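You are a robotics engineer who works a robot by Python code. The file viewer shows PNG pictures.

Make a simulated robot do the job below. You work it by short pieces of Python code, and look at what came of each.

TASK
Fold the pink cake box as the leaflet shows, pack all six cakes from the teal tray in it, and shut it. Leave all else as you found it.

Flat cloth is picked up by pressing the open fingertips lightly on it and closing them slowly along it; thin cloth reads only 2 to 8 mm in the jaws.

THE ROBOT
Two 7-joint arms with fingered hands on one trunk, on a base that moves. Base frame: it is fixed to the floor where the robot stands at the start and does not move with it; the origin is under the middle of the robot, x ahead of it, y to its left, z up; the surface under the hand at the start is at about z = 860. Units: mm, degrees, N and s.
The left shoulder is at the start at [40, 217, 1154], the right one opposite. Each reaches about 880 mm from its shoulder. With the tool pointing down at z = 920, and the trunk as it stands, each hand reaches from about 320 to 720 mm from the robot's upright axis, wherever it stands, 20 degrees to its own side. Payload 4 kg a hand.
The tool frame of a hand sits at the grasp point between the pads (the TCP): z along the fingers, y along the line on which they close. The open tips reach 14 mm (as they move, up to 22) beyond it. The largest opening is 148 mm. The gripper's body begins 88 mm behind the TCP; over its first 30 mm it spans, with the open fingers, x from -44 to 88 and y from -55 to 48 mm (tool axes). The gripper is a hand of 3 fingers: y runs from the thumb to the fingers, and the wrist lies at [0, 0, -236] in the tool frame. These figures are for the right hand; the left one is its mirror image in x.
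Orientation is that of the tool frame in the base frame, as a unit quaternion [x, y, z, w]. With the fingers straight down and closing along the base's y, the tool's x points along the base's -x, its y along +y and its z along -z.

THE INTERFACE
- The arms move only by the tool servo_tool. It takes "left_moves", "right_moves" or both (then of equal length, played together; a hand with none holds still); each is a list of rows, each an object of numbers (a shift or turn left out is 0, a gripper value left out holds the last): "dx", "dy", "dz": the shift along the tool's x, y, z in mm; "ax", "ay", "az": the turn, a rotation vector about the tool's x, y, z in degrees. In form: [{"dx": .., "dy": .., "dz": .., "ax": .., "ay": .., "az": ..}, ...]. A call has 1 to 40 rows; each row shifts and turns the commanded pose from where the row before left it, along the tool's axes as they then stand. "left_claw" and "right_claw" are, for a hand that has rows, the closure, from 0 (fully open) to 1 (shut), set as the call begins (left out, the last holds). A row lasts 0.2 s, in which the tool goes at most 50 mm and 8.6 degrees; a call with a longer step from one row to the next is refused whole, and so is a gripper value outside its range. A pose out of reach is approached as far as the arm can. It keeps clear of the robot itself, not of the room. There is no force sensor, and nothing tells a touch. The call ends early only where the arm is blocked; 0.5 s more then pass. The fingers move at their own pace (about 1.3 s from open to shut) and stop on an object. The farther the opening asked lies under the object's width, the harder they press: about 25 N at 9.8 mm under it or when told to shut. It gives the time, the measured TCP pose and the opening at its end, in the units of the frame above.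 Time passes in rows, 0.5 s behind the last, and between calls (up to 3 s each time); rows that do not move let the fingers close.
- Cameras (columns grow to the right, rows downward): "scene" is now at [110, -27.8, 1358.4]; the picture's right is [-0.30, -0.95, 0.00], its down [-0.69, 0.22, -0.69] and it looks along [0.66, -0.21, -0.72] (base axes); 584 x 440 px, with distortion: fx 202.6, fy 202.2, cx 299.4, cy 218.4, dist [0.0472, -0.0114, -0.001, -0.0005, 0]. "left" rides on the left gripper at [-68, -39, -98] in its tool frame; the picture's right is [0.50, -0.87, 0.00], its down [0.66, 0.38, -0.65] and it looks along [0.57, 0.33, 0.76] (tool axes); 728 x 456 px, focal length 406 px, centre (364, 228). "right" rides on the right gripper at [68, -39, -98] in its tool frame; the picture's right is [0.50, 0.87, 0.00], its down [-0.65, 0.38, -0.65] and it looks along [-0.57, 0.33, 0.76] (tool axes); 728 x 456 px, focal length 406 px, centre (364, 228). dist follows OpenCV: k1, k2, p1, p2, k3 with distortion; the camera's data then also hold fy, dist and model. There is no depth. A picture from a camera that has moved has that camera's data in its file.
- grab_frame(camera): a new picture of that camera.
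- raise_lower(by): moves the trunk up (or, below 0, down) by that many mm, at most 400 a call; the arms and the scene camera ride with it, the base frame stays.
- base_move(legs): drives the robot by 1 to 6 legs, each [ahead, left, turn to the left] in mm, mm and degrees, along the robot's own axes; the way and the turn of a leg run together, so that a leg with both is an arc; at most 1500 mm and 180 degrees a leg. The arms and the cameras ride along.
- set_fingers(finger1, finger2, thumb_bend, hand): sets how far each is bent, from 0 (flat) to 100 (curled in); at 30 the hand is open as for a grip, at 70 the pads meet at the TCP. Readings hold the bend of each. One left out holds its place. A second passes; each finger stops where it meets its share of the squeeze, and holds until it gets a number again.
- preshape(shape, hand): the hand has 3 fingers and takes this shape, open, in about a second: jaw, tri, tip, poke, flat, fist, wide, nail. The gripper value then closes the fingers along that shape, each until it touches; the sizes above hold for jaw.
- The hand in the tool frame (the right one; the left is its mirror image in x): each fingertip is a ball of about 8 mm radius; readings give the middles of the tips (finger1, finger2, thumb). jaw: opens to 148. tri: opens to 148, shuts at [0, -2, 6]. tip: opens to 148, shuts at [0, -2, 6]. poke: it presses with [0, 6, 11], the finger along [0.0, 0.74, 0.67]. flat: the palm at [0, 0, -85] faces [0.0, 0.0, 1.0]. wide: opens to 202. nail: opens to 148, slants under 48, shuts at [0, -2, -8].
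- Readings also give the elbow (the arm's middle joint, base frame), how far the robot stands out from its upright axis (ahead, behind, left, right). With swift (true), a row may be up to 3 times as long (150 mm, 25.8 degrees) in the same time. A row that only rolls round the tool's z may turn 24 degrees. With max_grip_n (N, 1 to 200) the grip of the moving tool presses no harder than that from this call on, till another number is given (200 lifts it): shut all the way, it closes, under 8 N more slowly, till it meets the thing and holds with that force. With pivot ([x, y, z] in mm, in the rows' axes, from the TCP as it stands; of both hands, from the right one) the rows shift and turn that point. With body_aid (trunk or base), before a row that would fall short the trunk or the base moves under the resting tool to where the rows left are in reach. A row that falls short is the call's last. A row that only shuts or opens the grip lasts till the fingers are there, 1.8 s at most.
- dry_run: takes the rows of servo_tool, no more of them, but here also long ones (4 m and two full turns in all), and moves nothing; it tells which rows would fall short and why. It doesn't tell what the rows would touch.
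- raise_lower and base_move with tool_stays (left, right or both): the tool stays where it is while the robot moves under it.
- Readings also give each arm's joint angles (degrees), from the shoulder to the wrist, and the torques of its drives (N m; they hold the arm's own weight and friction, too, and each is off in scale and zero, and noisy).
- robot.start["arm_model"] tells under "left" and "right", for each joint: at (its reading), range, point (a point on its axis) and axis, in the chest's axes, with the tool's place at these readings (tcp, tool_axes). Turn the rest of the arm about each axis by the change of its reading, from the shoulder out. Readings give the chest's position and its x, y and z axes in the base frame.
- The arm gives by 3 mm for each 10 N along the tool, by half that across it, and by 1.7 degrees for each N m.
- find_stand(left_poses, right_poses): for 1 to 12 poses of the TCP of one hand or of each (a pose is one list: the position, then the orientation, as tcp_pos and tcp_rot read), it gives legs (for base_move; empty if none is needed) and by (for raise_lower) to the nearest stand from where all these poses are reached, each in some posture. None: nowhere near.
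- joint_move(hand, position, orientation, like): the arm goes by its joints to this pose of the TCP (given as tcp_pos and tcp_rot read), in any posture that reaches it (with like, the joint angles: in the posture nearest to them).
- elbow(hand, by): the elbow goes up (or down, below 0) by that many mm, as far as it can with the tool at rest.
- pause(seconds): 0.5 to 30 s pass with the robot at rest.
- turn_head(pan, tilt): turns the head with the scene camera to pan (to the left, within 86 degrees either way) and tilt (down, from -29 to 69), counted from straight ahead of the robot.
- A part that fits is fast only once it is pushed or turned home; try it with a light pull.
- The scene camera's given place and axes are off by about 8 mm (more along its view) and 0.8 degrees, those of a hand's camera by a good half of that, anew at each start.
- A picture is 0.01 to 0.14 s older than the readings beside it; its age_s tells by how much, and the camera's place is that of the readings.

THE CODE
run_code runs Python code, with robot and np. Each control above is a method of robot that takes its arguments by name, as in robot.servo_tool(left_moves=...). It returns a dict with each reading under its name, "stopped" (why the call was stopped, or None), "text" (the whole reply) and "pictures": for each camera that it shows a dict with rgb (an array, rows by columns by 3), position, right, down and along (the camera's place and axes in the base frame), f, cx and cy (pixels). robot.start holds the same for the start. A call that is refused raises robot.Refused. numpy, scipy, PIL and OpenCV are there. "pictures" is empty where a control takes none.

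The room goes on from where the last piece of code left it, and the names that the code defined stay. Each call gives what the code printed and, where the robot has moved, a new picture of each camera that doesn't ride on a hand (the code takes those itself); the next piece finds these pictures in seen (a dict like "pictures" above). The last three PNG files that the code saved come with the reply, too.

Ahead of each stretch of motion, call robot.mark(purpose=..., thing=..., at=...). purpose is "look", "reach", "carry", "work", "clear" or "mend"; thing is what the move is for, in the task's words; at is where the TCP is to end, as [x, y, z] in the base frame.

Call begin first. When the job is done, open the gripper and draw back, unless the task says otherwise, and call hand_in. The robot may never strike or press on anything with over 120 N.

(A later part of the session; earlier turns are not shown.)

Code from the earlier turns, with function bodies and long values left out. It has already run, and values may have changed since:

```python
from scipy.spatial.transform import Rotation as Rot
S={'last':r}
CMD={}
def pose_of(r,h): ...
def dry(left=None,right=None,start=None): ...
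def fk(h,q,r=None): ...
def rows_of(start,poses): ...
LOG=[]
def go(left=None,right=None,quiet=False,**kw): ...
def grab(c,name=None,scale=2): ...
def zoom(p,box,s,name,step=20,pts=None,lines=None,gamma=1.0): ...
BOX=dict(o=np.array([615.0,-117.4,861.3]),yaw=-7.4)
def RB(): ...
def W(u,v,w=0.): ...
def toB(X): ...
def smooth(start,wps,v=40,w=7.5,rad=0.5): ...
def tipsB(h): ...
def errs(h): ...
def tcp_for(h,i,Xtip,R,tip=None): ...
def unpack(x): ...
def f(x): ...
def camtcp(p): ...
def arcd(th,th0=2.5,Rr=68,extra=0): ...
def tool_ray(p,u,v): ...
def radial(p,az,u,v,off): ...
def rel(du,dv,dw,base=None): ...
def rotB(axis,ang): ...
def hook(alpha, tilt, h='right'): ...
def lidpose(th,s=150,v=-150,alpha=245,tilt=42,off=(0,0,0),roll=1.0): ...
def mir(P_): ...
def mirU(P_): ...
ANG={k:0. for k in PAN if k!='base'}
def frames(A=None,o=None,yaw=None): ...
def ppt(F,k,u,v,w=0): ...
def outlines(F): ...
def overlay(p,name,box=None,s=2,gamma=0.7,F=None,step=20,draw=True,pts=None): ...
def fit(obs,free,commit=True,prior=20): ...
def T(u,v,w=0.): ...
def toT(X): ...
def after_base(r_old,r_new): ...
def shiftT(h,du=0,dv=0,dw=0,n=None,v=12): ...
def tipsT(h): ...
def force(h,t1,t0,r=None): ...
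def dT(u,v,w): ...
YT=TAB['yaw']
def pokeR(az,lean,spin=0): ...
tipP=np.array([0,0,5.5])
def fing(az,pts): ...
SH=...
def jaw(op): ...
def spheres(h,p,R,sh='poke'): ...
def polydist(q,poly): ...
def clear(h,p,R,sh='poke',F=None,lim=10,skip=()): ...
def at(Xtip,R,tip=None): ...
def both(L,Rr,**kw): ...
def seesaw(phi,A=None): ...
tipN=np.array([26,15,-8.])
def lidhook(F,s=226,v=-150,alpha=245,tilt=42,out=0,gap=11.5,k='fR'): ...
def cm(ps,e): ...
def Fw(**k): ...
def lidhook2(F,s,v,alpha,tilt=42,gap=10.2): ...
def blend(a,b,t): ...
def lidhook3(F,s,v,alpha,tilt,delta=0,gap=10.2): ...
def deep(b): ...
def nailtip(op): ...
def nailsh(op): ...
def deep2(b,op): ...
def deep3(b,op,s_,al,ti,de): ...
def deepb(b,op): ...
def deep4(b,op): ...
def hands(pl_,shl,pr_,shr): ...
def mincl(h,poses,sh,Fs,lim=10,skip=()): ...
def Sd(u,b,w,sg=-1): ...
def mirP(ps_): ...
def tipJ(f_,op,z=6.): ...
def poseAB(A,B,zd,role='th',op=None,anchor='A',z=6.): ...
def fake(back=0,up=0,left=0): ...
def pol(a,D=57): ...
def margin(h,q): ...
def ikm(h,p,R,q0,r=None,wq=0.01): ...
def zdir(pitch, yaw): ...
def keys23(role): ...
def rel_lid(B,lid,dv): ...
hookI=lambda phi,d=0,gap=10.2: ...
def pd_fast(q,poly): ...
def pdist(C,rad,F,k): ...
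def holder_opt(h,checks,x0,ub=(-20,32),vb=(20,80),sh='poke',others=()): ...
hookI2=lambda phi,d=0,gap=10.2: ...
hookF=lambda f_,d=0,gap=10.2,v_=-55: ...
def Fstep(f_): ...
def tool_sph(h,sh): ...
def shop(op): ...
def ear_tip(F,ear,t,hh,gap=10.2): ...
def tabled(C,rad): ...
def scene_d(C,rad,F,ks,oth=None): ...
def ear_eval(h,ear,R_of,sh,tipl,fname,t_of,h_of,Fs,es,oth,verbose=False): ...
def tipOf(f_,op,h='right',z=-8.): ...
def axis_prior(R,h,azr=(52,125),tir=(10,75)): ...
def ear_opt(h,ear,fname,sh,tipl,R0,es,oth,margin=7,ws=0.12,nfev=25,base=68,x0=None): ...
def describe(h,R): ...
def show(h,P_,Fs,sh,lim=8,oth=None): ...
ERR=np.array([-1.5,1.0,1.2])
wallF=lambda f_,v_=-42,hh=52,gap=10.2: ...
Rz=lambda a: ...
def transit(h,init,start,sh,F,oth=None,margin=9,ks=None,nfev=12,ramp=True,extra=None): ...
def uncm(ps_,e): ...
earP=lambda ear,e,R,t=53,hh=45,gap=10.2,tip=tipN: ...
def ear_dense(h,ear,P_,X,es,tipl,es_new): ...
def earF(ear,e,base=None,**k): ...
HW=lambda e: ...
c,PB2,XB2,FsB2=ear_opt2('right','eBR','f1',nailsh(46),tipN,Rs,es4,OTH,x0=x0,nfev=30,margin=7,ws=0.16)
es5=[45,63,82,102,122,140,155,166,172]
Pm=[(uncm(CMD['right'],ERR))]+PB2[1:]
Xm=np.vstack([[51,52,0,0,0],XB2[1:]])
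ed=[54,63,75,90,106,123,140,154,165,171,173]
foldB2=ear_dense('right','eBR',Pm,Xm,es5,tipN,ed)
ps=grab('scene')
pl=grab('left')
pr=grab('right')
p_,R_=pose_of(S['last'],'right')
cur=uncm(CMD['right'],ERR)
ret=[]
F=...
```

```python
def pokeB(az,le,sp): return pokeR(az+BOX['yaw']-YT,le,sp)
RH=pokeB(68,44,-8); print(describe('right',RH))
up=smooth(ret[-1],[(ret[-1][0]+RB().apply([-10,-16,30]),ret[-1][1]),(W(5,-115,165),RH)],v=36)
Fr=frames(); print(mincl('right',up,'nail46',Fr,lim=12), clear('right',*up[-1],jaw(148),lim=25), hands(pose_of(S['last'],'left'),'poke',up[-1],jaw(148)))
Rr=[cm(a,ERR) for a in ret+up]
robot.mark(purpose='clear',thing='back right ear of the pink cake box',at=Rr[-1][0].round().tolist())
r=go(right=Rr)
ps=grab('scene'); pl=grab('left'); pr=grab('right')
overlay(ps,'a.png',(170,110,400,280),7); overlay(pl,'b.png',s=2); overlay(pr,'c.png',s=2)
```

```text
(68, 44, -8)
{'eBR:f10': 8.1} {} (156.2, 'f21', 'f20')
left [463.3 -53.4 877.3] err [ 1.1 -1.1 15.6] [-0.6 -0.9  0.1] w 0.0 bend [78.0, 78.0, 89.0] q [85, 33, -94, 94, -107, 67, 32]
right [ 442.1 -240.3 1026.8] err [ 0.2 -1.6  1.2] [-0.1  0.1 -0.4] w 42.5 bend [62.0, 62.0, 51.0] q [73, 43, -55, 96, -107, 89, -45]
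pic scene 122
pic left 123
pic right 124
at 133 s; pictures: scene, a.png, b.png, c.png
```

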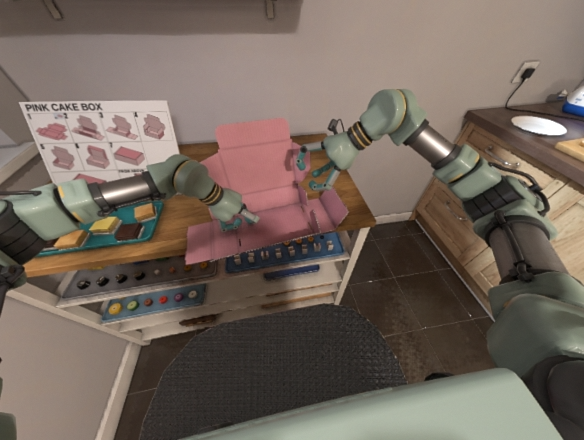

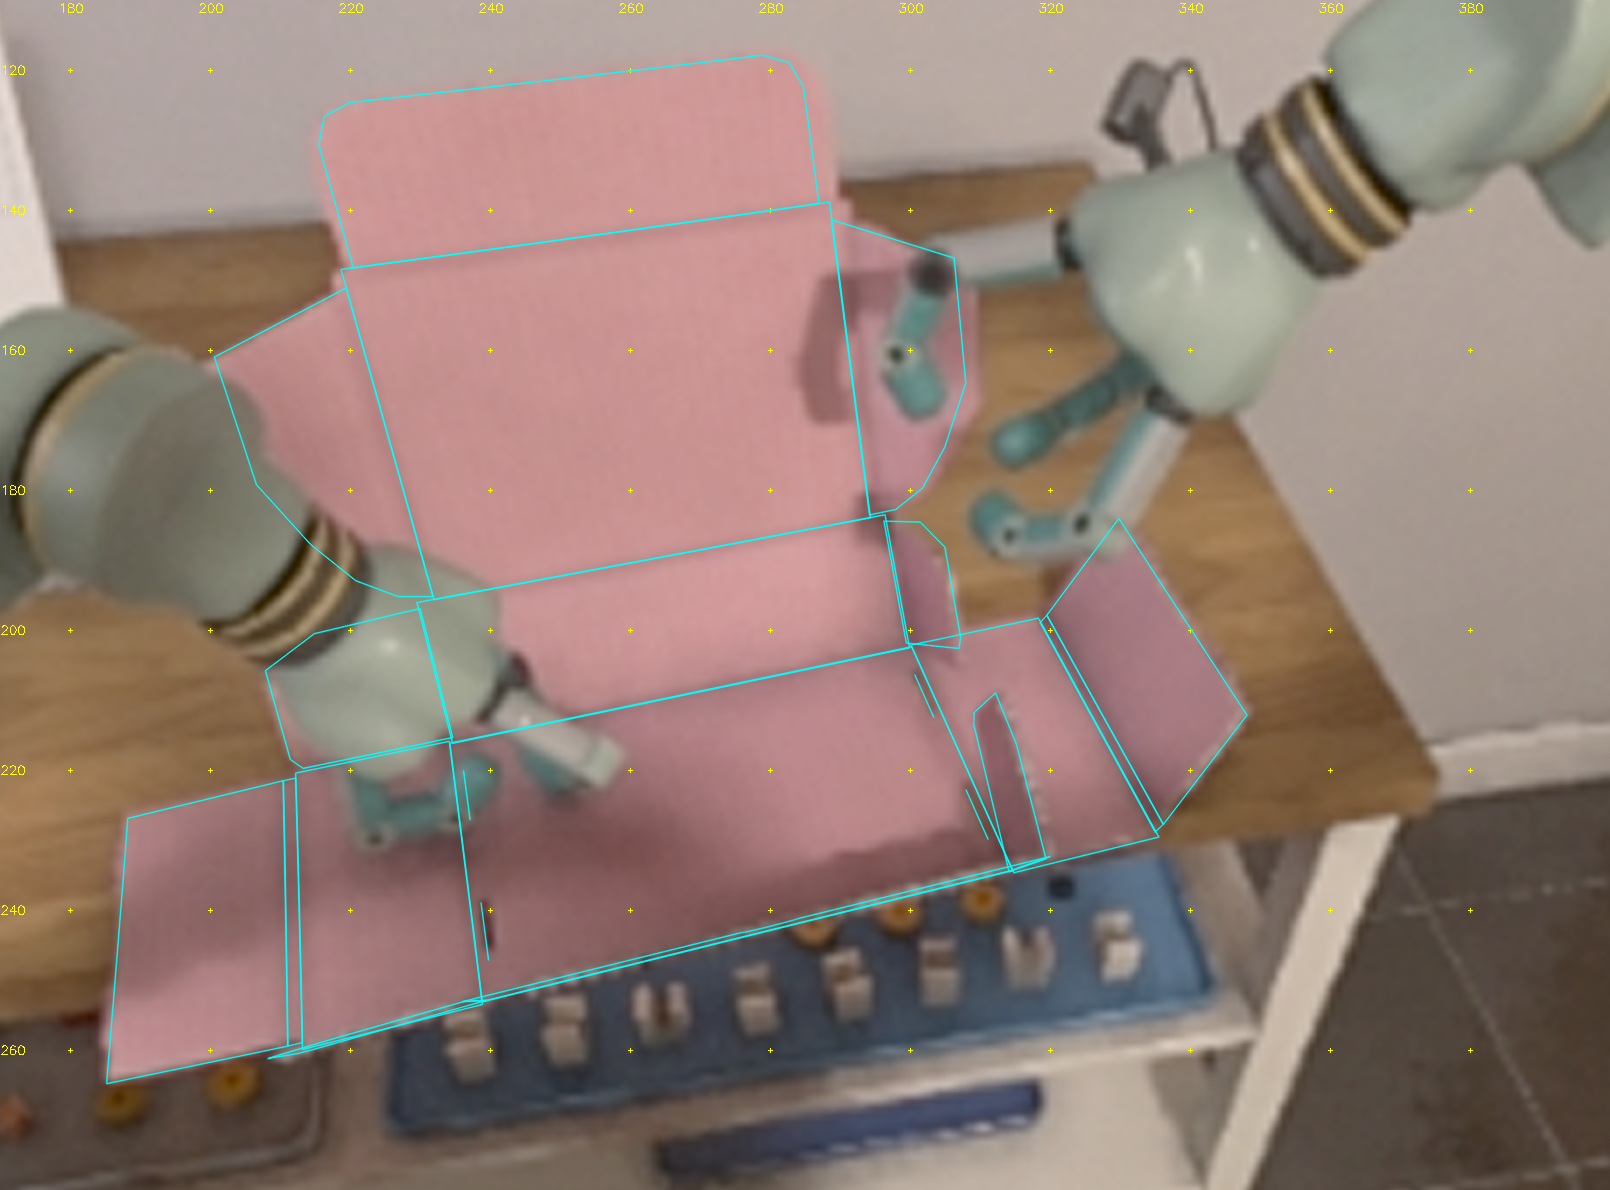

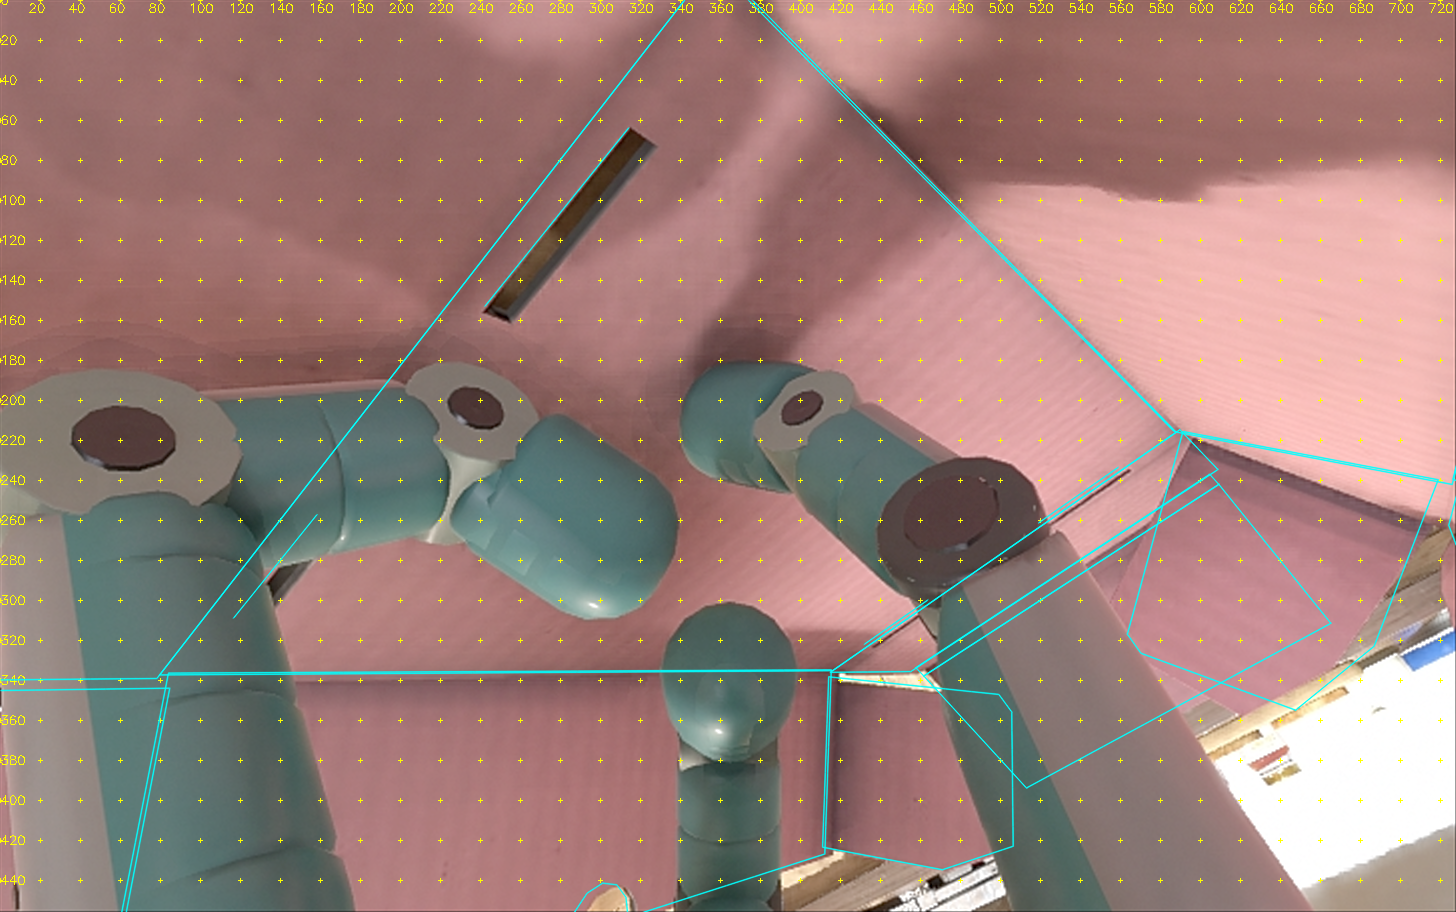

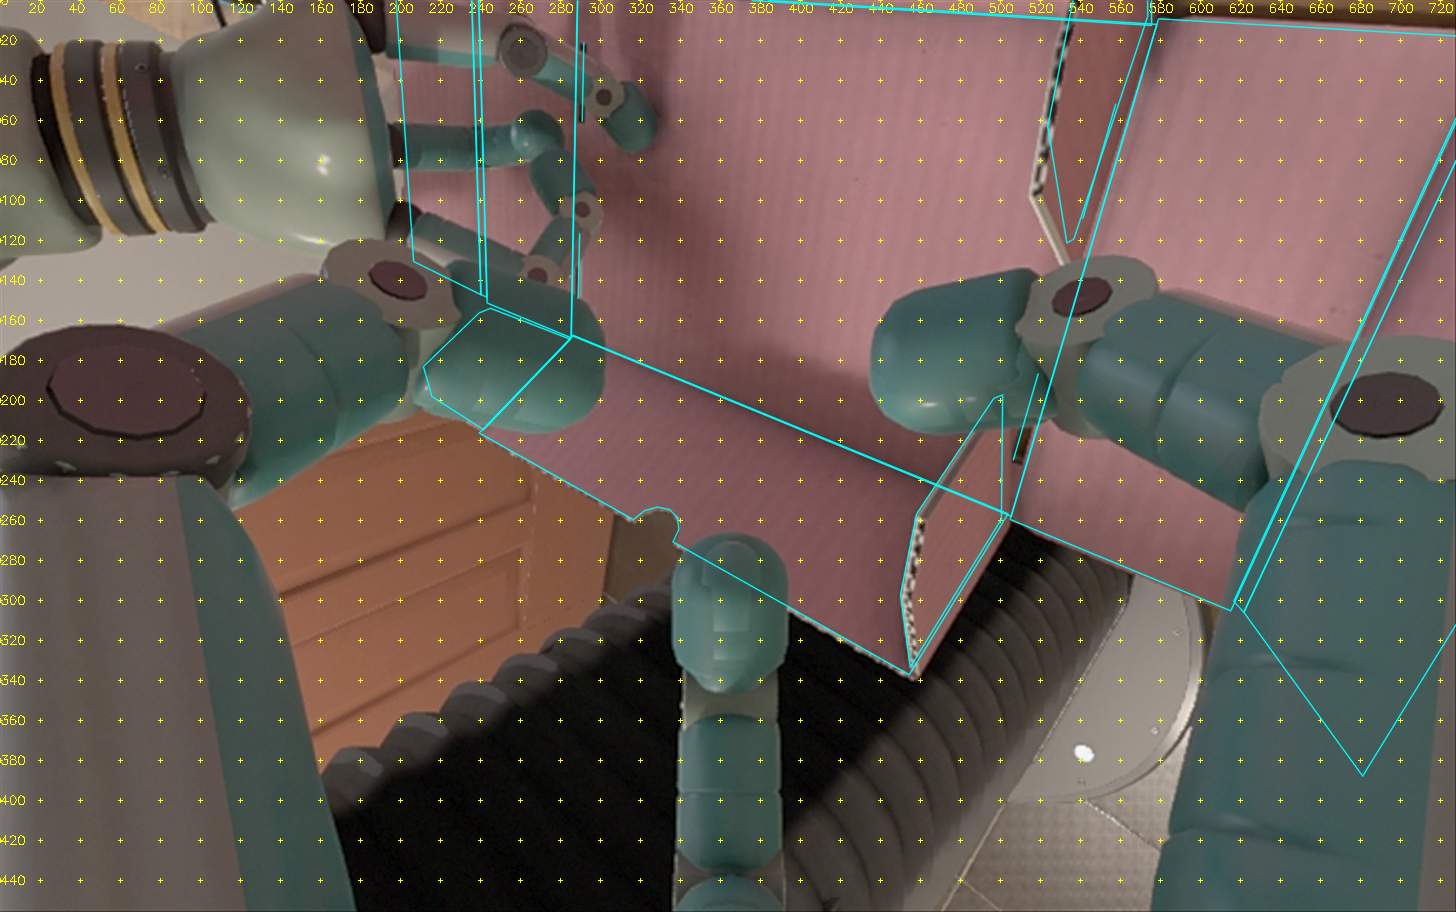

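```python
ANG.update(B=60,eBR=84)
A,o,yaw=fit({124:{('eBR',126.5,-186.5,-0.8):(518,98),('eFR',-126.5,-186.5,-0.8):(461,258),'FWr':(455,338),'nR':(336,271),'nL':(316,259),'sLBb':(291,22),'sLBf':(290,60),'sRFf':(509,231)},
 123:{('base',56,110):(321,68),('base',24.5,110):(248,157),'sRBb':(565,234),'FWr':(415,426),('B',141.5,-114):(718,263),('eBR',126.5,-186.5):(630,361)},
 122:{'LIf':(185,264),'LIb':(187.5,226.3),'RIf':(348.5,212),'RIb':(329.8,183.8),'lidFL':(217.3,149.3),'lidFR':(291,138.7),'Lfa':(199.3,161.3),'Rfb':(310,166)}},['F','B','lid','eBR','eFR','fR','x','y','yaw','sR'],commit=True)
def mirR(R): return mirP((BOX['o'],R))[1]
tipNL=tipN*[-1,1,1]
HKL=mirR(hook(255,45))
hookIL=lambda phi,d=0,gap=10.2: at(ppt(Fw(sL=phi),'iL',-55,245+d,-gap),HKL,tipNL)
RH=pokeB(68,44,-8); hold=at(W(5,134,7),RH)
print(clear('right',*hold,'poke',lim=25), ikm('right',*hold,S['last']['right_joint angles'])[0].round())
q=S['last']['left_joint angles']
for ph in (0,70,128): q,e_=ikm('left',*hookIL(ph),q); print(q.round(),round(e_),fk('left',q)[2][3].round(),clear('left',*hookIL(ph),'nail46',F=Fw(sL=ph),lim=12),hands(hookIL(ph),'nail46',hold,'poke'))
print(describe('left',CMD['left'][1]),describe('left',HKL))
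pL=hookIL(0); print(toT(pL[0]+pL[1].apply([[0,0,-236],[-78,-45,-110],[0,0,-118]])).round())
```

```text
res [0.1, -0.8, 0.2, -0.4, 0.3, -0.3, 0.3, -0.1, 0.5, 0.3, 0.5, -0.3, 0.6, 0.3, -0.5, -0.4, -0.3, -0.1, 0.3, -0.6, -2.2, -0.3, -0.7, 0.2, -2.8, -1.7, -4.1, -1.3, 0.5, 0.7, 0.9, 0.5, -0.2, -0.0, 0.2, 0.1, 1.4, -0.2, -0.9, 0.5, 0.0, 0.4, 0.1, 0.1]
[ 436.  -123.4  861.8] -0.16 {'F': np.float64(56.2), 'eFL': -2, 'eFR': np.float64(88.8), 'B': np.float64(61.3), 'eBR': np.float64(83.6), 'lid': np.float64(12.2), 'fR': np.float64(38.1), 'sR': np.float64(51.2), 'iR': 10}
{'base:th0': 10.1, 'base:f10': 5.3, 'base:f11': 5.3, 'base:f12': 9.6, 'base:f20': 12.0, 'base:f21': 12.0, 'base:f22': 20.5, 'F:f21': 10.5, 'F:f22': 10.5, 'eFL:f21': 12.5, 'eFL:f22': 12.5, 'oL:th0': -1.1, 'oL:th1': 22.1, 'oL:f10': 21.7, 'oL:f20': 12.0, 'oL:f21': 12.0, 'oL:f22': 22.6, 'table:th0': 0.6, 'table:th1': 23.8, 'table:f10': 7.0, 'table:f11': 7.0, 'table:f12': 11.3, 'table:f20': 18.0, 'table:f21': 19.0} [  59.   14.  -64.   92. -135.   74.  -22.]
[ 71.  66. -89. 114. -92.  43.  17.] 0 [ 172.  466. 1098.] {'eFL:f20': 11.6, 'eFL:f21': 11.6, 'iL:f10': -0.0, 'iL:f11': 8.2} (75.1, 'th0', 'th0')
[ 79.  64. -88. 119. -97.  50.  27.] 0 [ 188.  457. 1119.] {'iL:f10': -0.0} (59.0, 'th0', 'th1')
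[  79.   56.  -88.  120. -107.   50.   41.] 0 [ 227.  422. 1113.] {'iL:f10': -0.0, 'iL:f11': 10.7} (11.8, 'th0', 'th2')
(-80, 26, 64) (-75, 45, 60)
[[-315.  338.  172.]
 [-222.  314.   51.]
 [-284.  260.   89.]]
at 133 s; pictures: none, as the robot has not moved
```

```python
p0,R0=CMD['left']; X0=p0+R0.apply(tipP); EL=np.array([-0.5,-1.,2.5])
spot=(W(-55,252,108),HKL)
L=smooth(CMD['left'],[at(X0+[0,0,45],R0)+(28,),spot],v=42)
Rr=smooth(CMD['right'],[at(W(3,0,95),RH),at(W(5,105,32),RH)+(36,),at(W(5,133,18),RH)+(24,)],v=40)
Rr+=[at(W(5,133,w_),RH) for w_ in (8,2,-2.5)]
Fr=frames()
print(len(L),len(Rr),mincl('left',L[1:],'poke',Fr,lim=15),clear('left',*spot,jaw(148),lim=25))
print(mincl('right',Rr[:-3],'poke',Fr,lim=15), min(hands(L[min(i,len(L)-1)],'poke',Rr[i],'poke') for i in range(len(Rr))), hands(spot,jaw(148),Rr[-1],'poke'))
dry(left=L,right=Rr)
```

```text
8 12 {} {}
{'oL:th0': 9.9, 'table:th0': 11.6} (96.5, 'f21', 'th0') (124.6, 'th0', 'th2')
every row is in reach
left fingertips at the last pose, as now bent (base frame): [[372.0, 163.0, 980.0], [360.0, 140.0, 1000.0], [381.0, 125.0, 968.0]]
right fingertips at the last pose, as now bent (base frame): [[455.0, -20.0, 858.0], [410.0, 5.0, 863.0], [451.0, 20.0, 891.0]]
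at 133 s; pictures: scene
```

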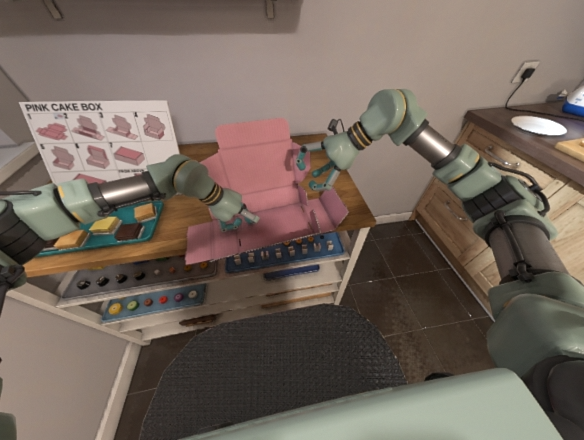

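```python
robot.mark(purpose='reach',thing='left outer wall of the pink cake box (hold it down)',at=Rr[-1][0].round().tolist())
r=robot.preshape(shape='poke',hand='right'); S['last']=r; print(r['right_fingertips'],r['right_bend'])
r=go(left=L,right=Rr)
robot.mark(purpose='reach',thing='left inner wall of the pink cake box',at=hookIL(0)[0].round().tolist())
r=robot.preshape(shape='nail',hand='left'); S['last']=r; LOG.append(r); print(r['left_fingertips'],tipsB('right'),r['right_joint torques'])
ps=grab('scene'); pl=grab('left'); pr=grab('right')
overlay(ps,'a.png',(150,110,380,280),7); overlay(pl,'b.png',s=2); overlay(pr,'c.png',s=2)
print((camtcp(pl)-CMD['left'][0]).round(1),(camtcp(pr)-CMD['right'][0]).round(1))
```

```text
[[15.4, 9.8, -30.8], [-15.8, 9.5, -29.6], [0.3, 2.6, 5.1]] [78.0, 78.0, 93.0]
left [381.9 126.1 970.8] err [ 0.1 -2.6  1. ] [-0.2 -0.3  0. ] w 0.0 bend [78.0, 78.0, 89.0] q [82, 74, -83, 119, -86, 58, 14]
right [441.8   6.7 874. ] err [ 1.8  0.7 10.7] [ 0.6 -0.6 -0.5] w 0.0 bend [78.0, 78.0, 89.0] q [60, 15, -66, 94, -134, 72, -19]
[[-69.2, 40.3, 7.0], [68.6, 40.3, 6.3], [0.2, -80.0, 7.1]] [[  6.4  96.   26.9]
 [-20.4 110.9  30.4]
 [  7.2 134.4   7.3]] [10.85, 0.88, -1.36, -1.65, -0.77, 1.95, 0.12]
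pic scene 125
pic left 126
pic right 127
[ 0.7 -2.1  0.8] [ 2.3  1.5 12.6]
at 140 s; pictures: scene, a.png, b.png, c.png
```

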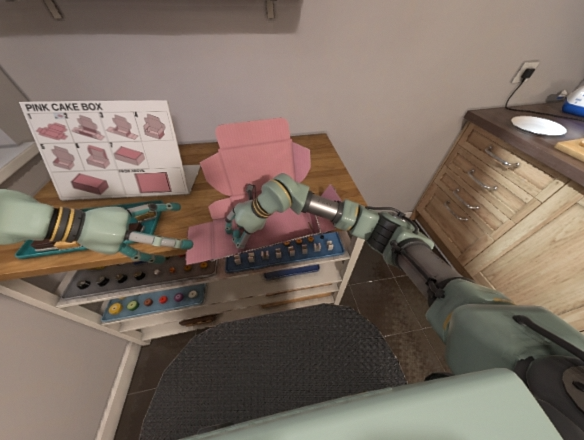

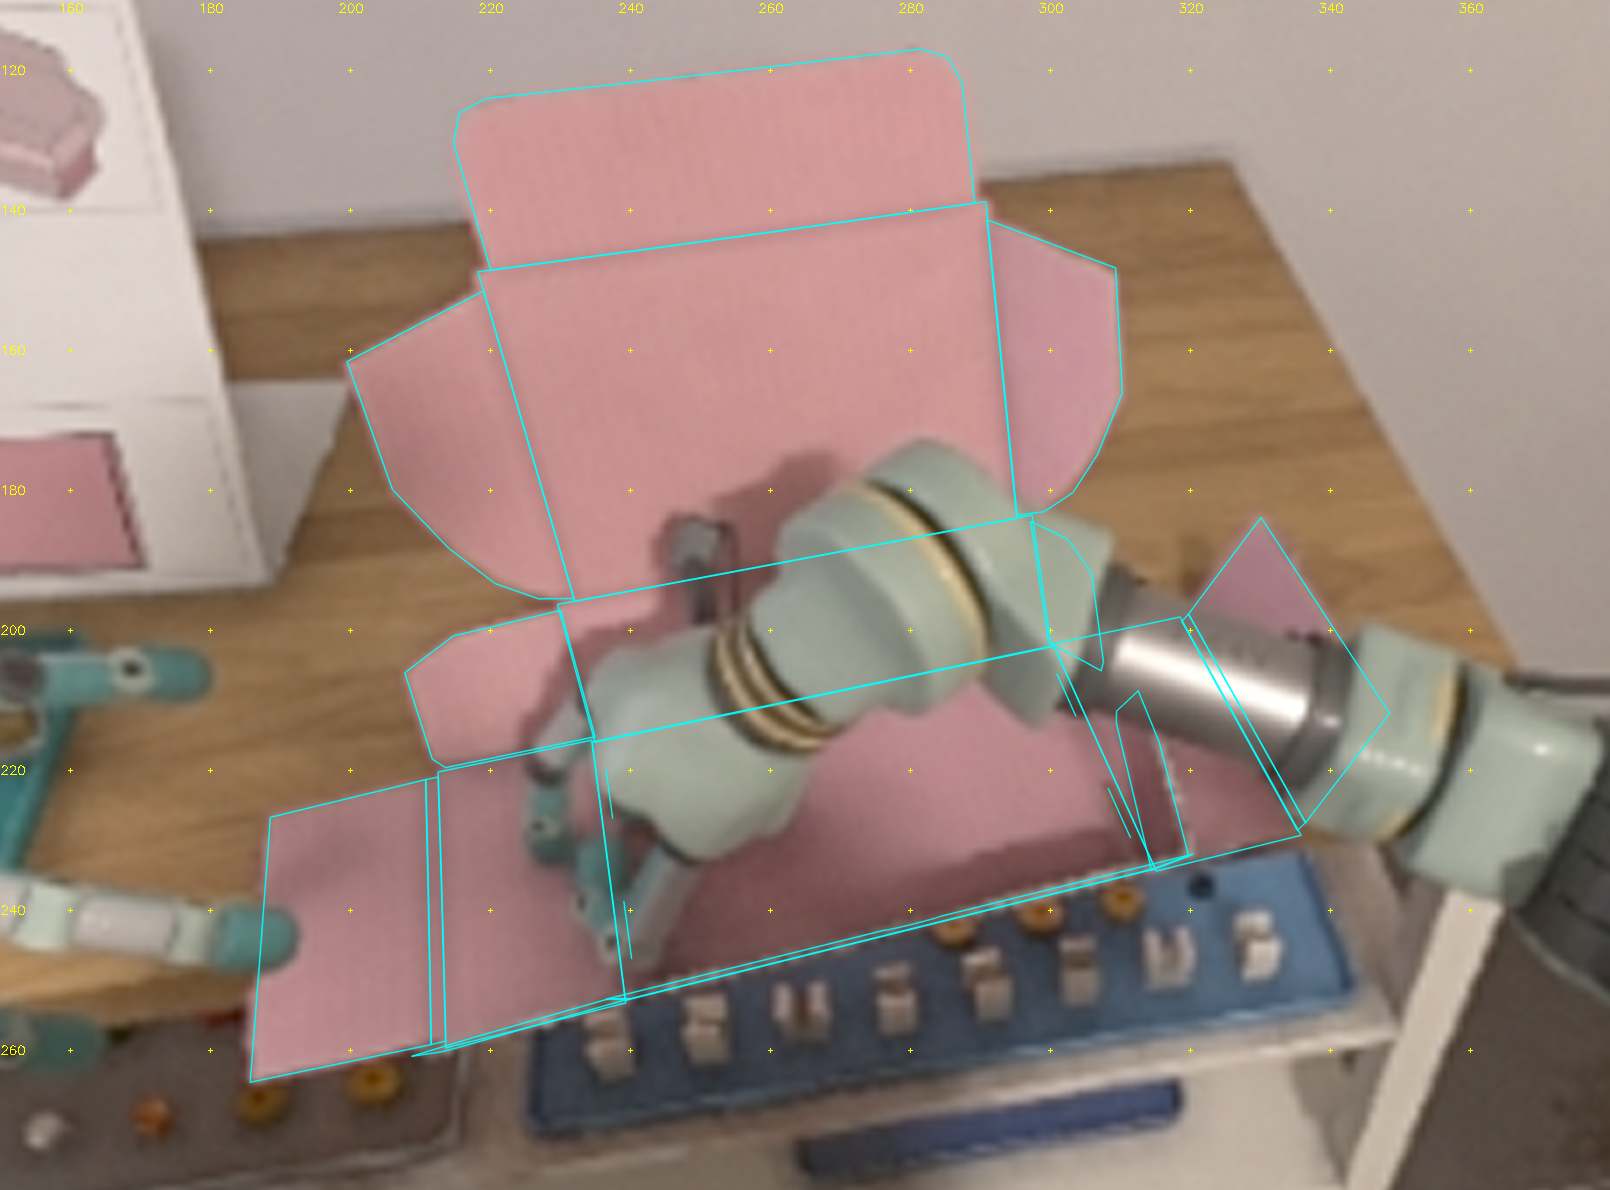

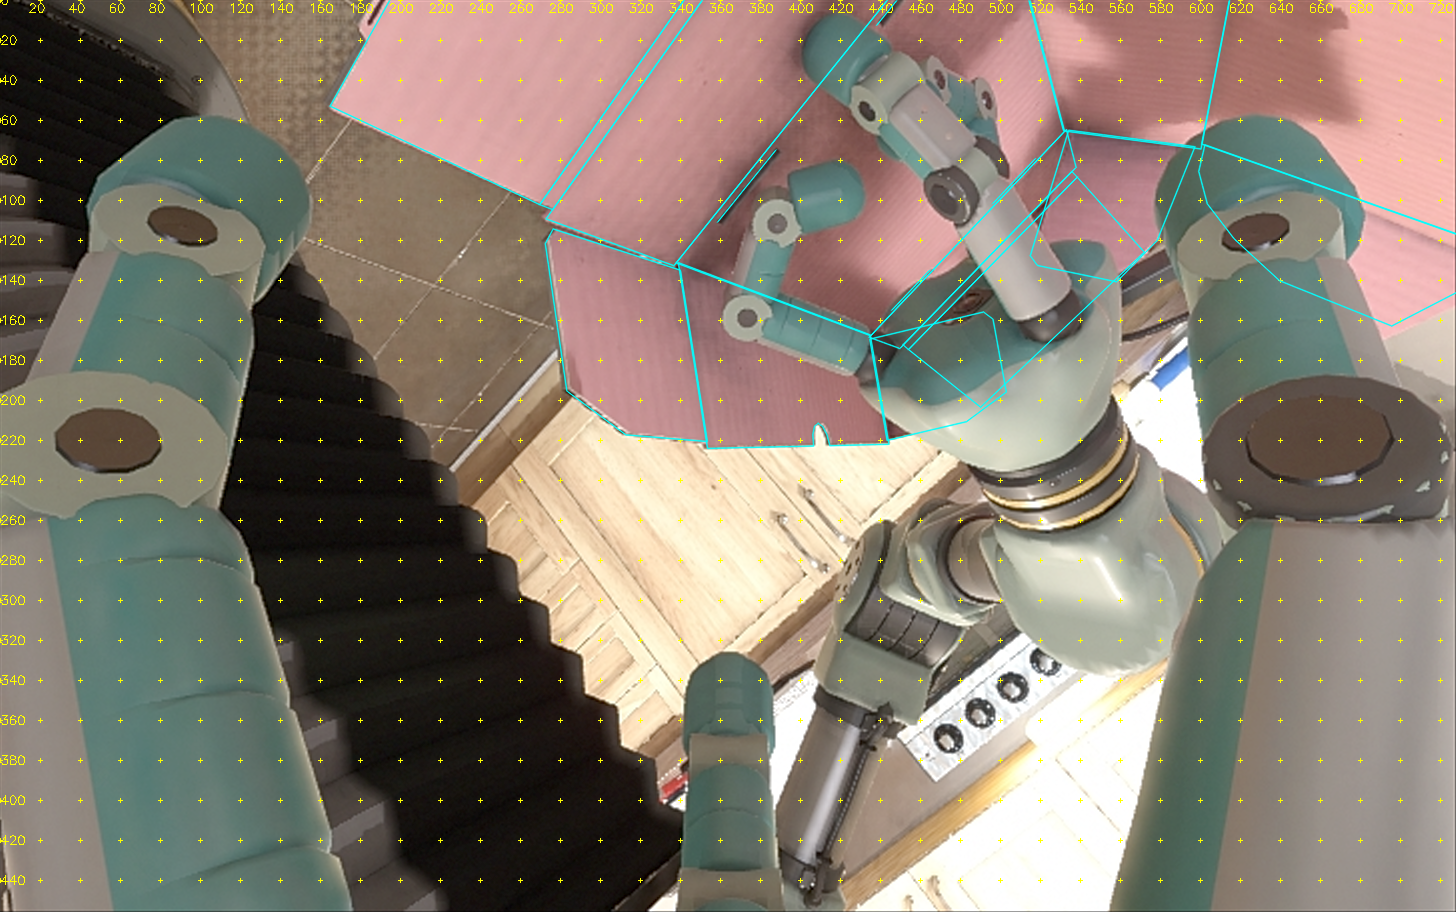

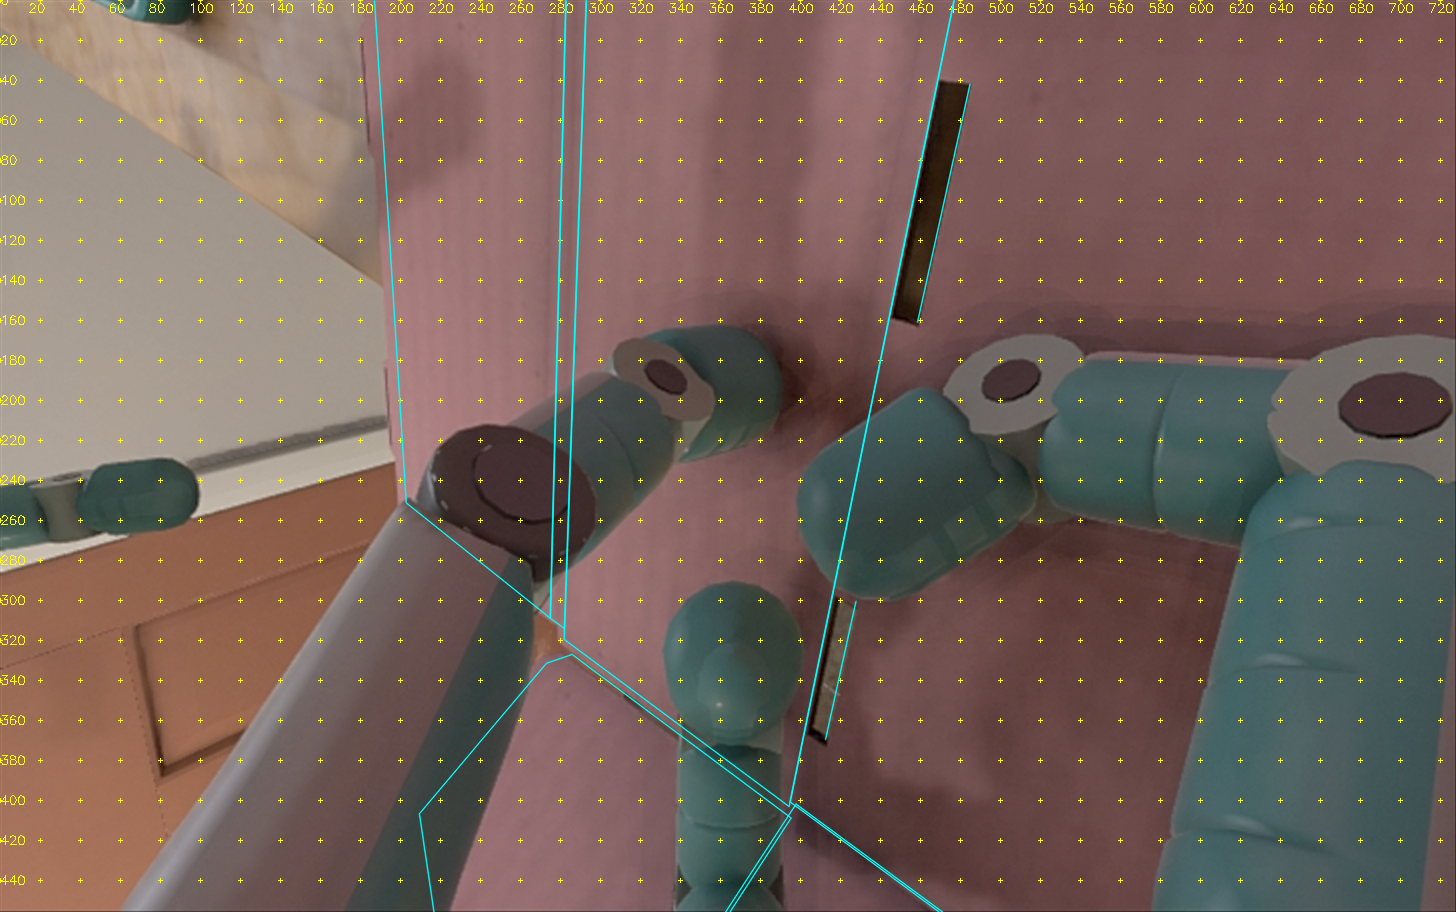

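```python
EL=np.array([0.3,-2.,1.2])
A_=smooth(CMD['left'],[cm(hookIL(0,36,-12),EL)+(26,),cm(hookIL(0,28,15),EL)+(18,),cm(hookIL(0,-2,14.5),EL)+(18,)],v=30)
phis=[2,10,22,36,52,68,84,99,112,122,127]
B_=[cm(hookIL(f_,-2),EL) for f_ in phis]
pr_=pose_of(S['last'],'right')
print(len(A_),mincl('left',[uncm(a,EL) for a in A_],'nail46',frames(),lim=8),mincl('left',[hookIL(f_,-2) for f_ in phis],'nail46',[Fw(sL=f_) for f_ in phis],lim=8), min(hands(hookIL(f_,-2),'nail46',pr_,'poke') for f_ in phis), clear('right',*pr_,'poke',F=Fw(sL=130),lim=10))
r=go(left=A_,left_claw=0.7)
print(r['left_fingertips'],tipsB('left'))
pl=grab('left'); overlay(pl,'b.png',s=2); print((camtcp(pl)-CMD['left'][0]).round(1))
```

```text
8 {'iL:f10': 4.3} {'iL:f10': -0.0} (13.5, 'th0', 'th2') {'base:f10': 6.8, 'base:f11': 6.8, 'oL:th0': 0.6, 'iL:th1': 5.1, 'table:th0': 2.3, 'table:f10': 8.5, 'table:f11': 8.5}
left [387.7  95.3 863.6] err [-0.6 -0.4  1.9] [-0.4 -0.3 -0. ] w 39.8 bend [66.0, 65.0, 51.0] q [71, 67, -90, 115, -93, 42, 18]
right [442.1   7.1 874.3] err [ 2.1  1.1 11. ] [ 0.5 -0.7 -0.4] w 0.0 bend [78.0, 78.0, 90.0] q [60, 15, -66, 94, -134, 72, -19]
[[-21.6, 12.8, -10.1], [22.2, 13.6, -10.9], [-0.2, -29.4, -6.3]] [[-55.6 242.5  -9. ]
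 [-70.9 211.7  18.2]
 [-22.8 219.7  16.6]]
pic left 128
[ 0.5 -1.2  1.3]
at 142 s; pictures: scene, b.png
```

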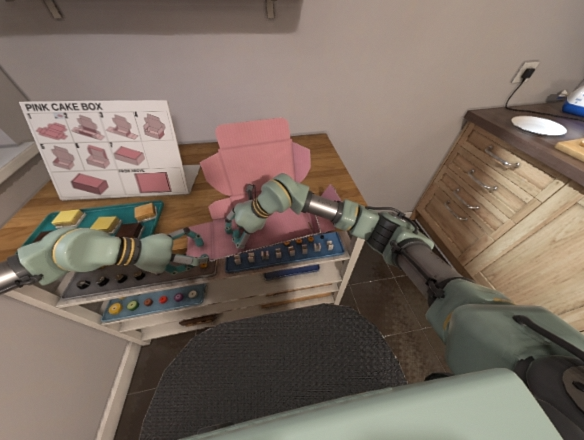

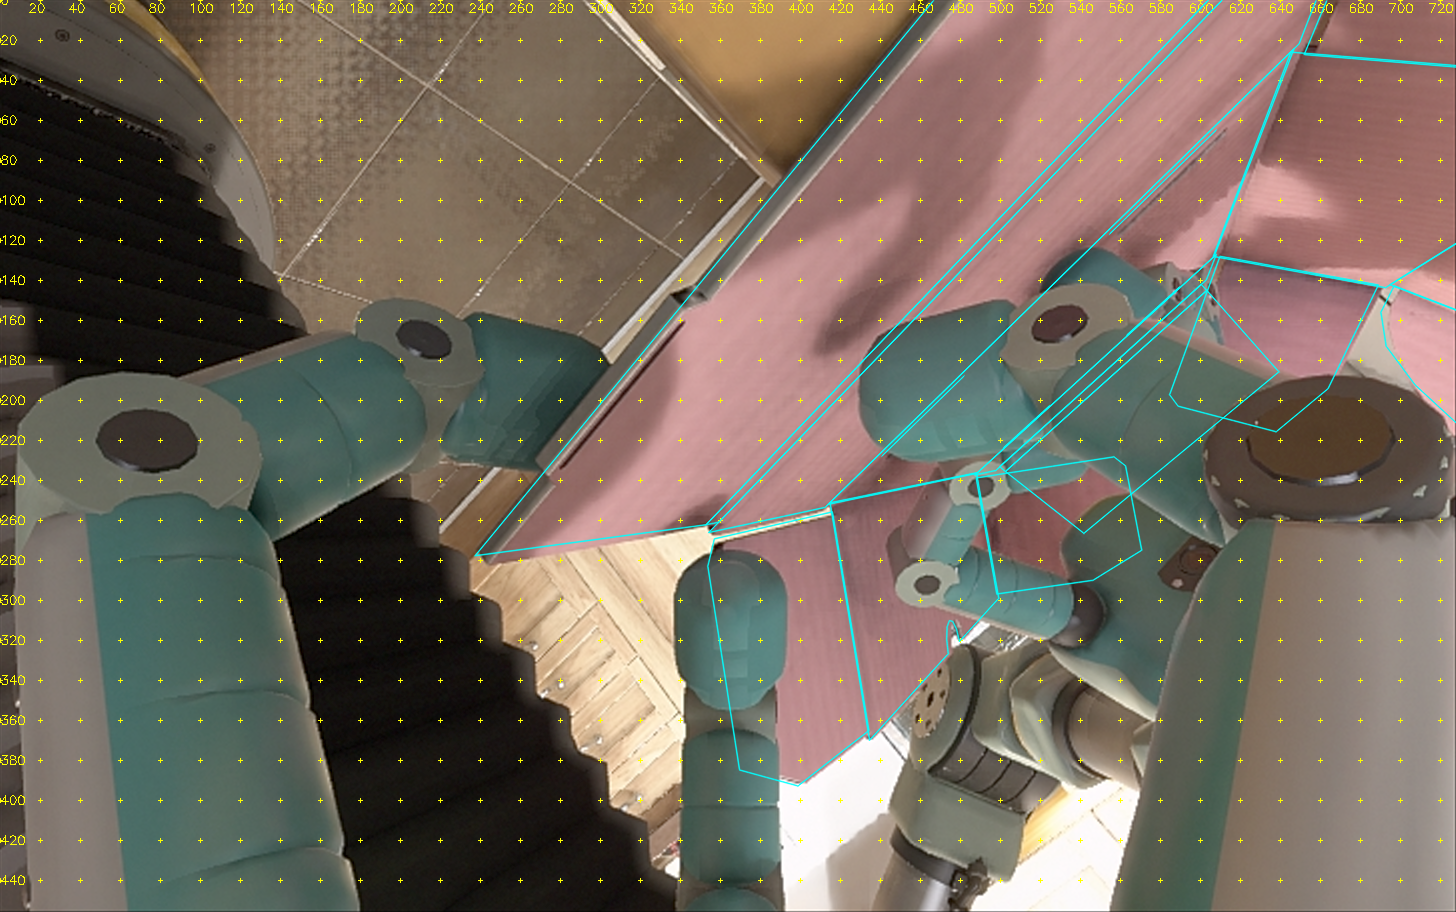

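```python
tipNL=np.array([-21.8,13.,-10.]); EL=np.array([0.2,-1.2,1.4])
SH['nailL']={'th':[(29.5,-6.5),(48,-16.5),(62.5,-47),(42,-92)],'f':[(25.5,-10.3),(45,-18.5),(60,-47),(42,-92)]}
phis=[4,12,23,37,52,68,84,99,112,122,127]
B_=[cm(hookIL(f_,-2),EL) for f_ in phis]
print(mincl('left',[hookIL(f_,-2) for f_ in phis],'nailL',[Fw(sL=f_) for f_ in phis],lim=8), min(hands(hookIL(f_,-2),'nailL',pr_,'poke') for f_ in phis))
robot.mark(purpose='work',thing='left inner wall of the pink cake box (break its crease)',at=B_[-1][0].round().tolist())
r=go(left=B_)
ps=grab('scene'); pl=grab('left'); pr=grab('right'); F=Fw(sL=128)
overlay(ps,'a.png',(150,110,380,280),7,F=F); overlay(pl,'b.png',s=2,F=F); overlay(pr,'c.png',s=2,F=F)
```

```text
{'iL:f10': -0.1, 'iL:th0': 7.7} (13.2, 'th0', 'th2')
left [387.7  13.3 925.7] err [-0.3 -0.1  3.4] [-0.1 -0.3 -0.2] w 42.7 bend [64.0, 62.0, 51.0] q [80, 57, -89, 121, -107, 48, 41]
right [442.1   7.2 874.1] err [ 2.1  1.2 10.8] [ 0.5 -0.7 -0.4] w 0.0 bend [78.0, 78.0, 89.0] q [60, 15, -66, 94, -134, 71, -19]
pic scene 129
pic left 130
pic right 131
at 145 s; pictures: scene, a.png, b.png, c.png
```

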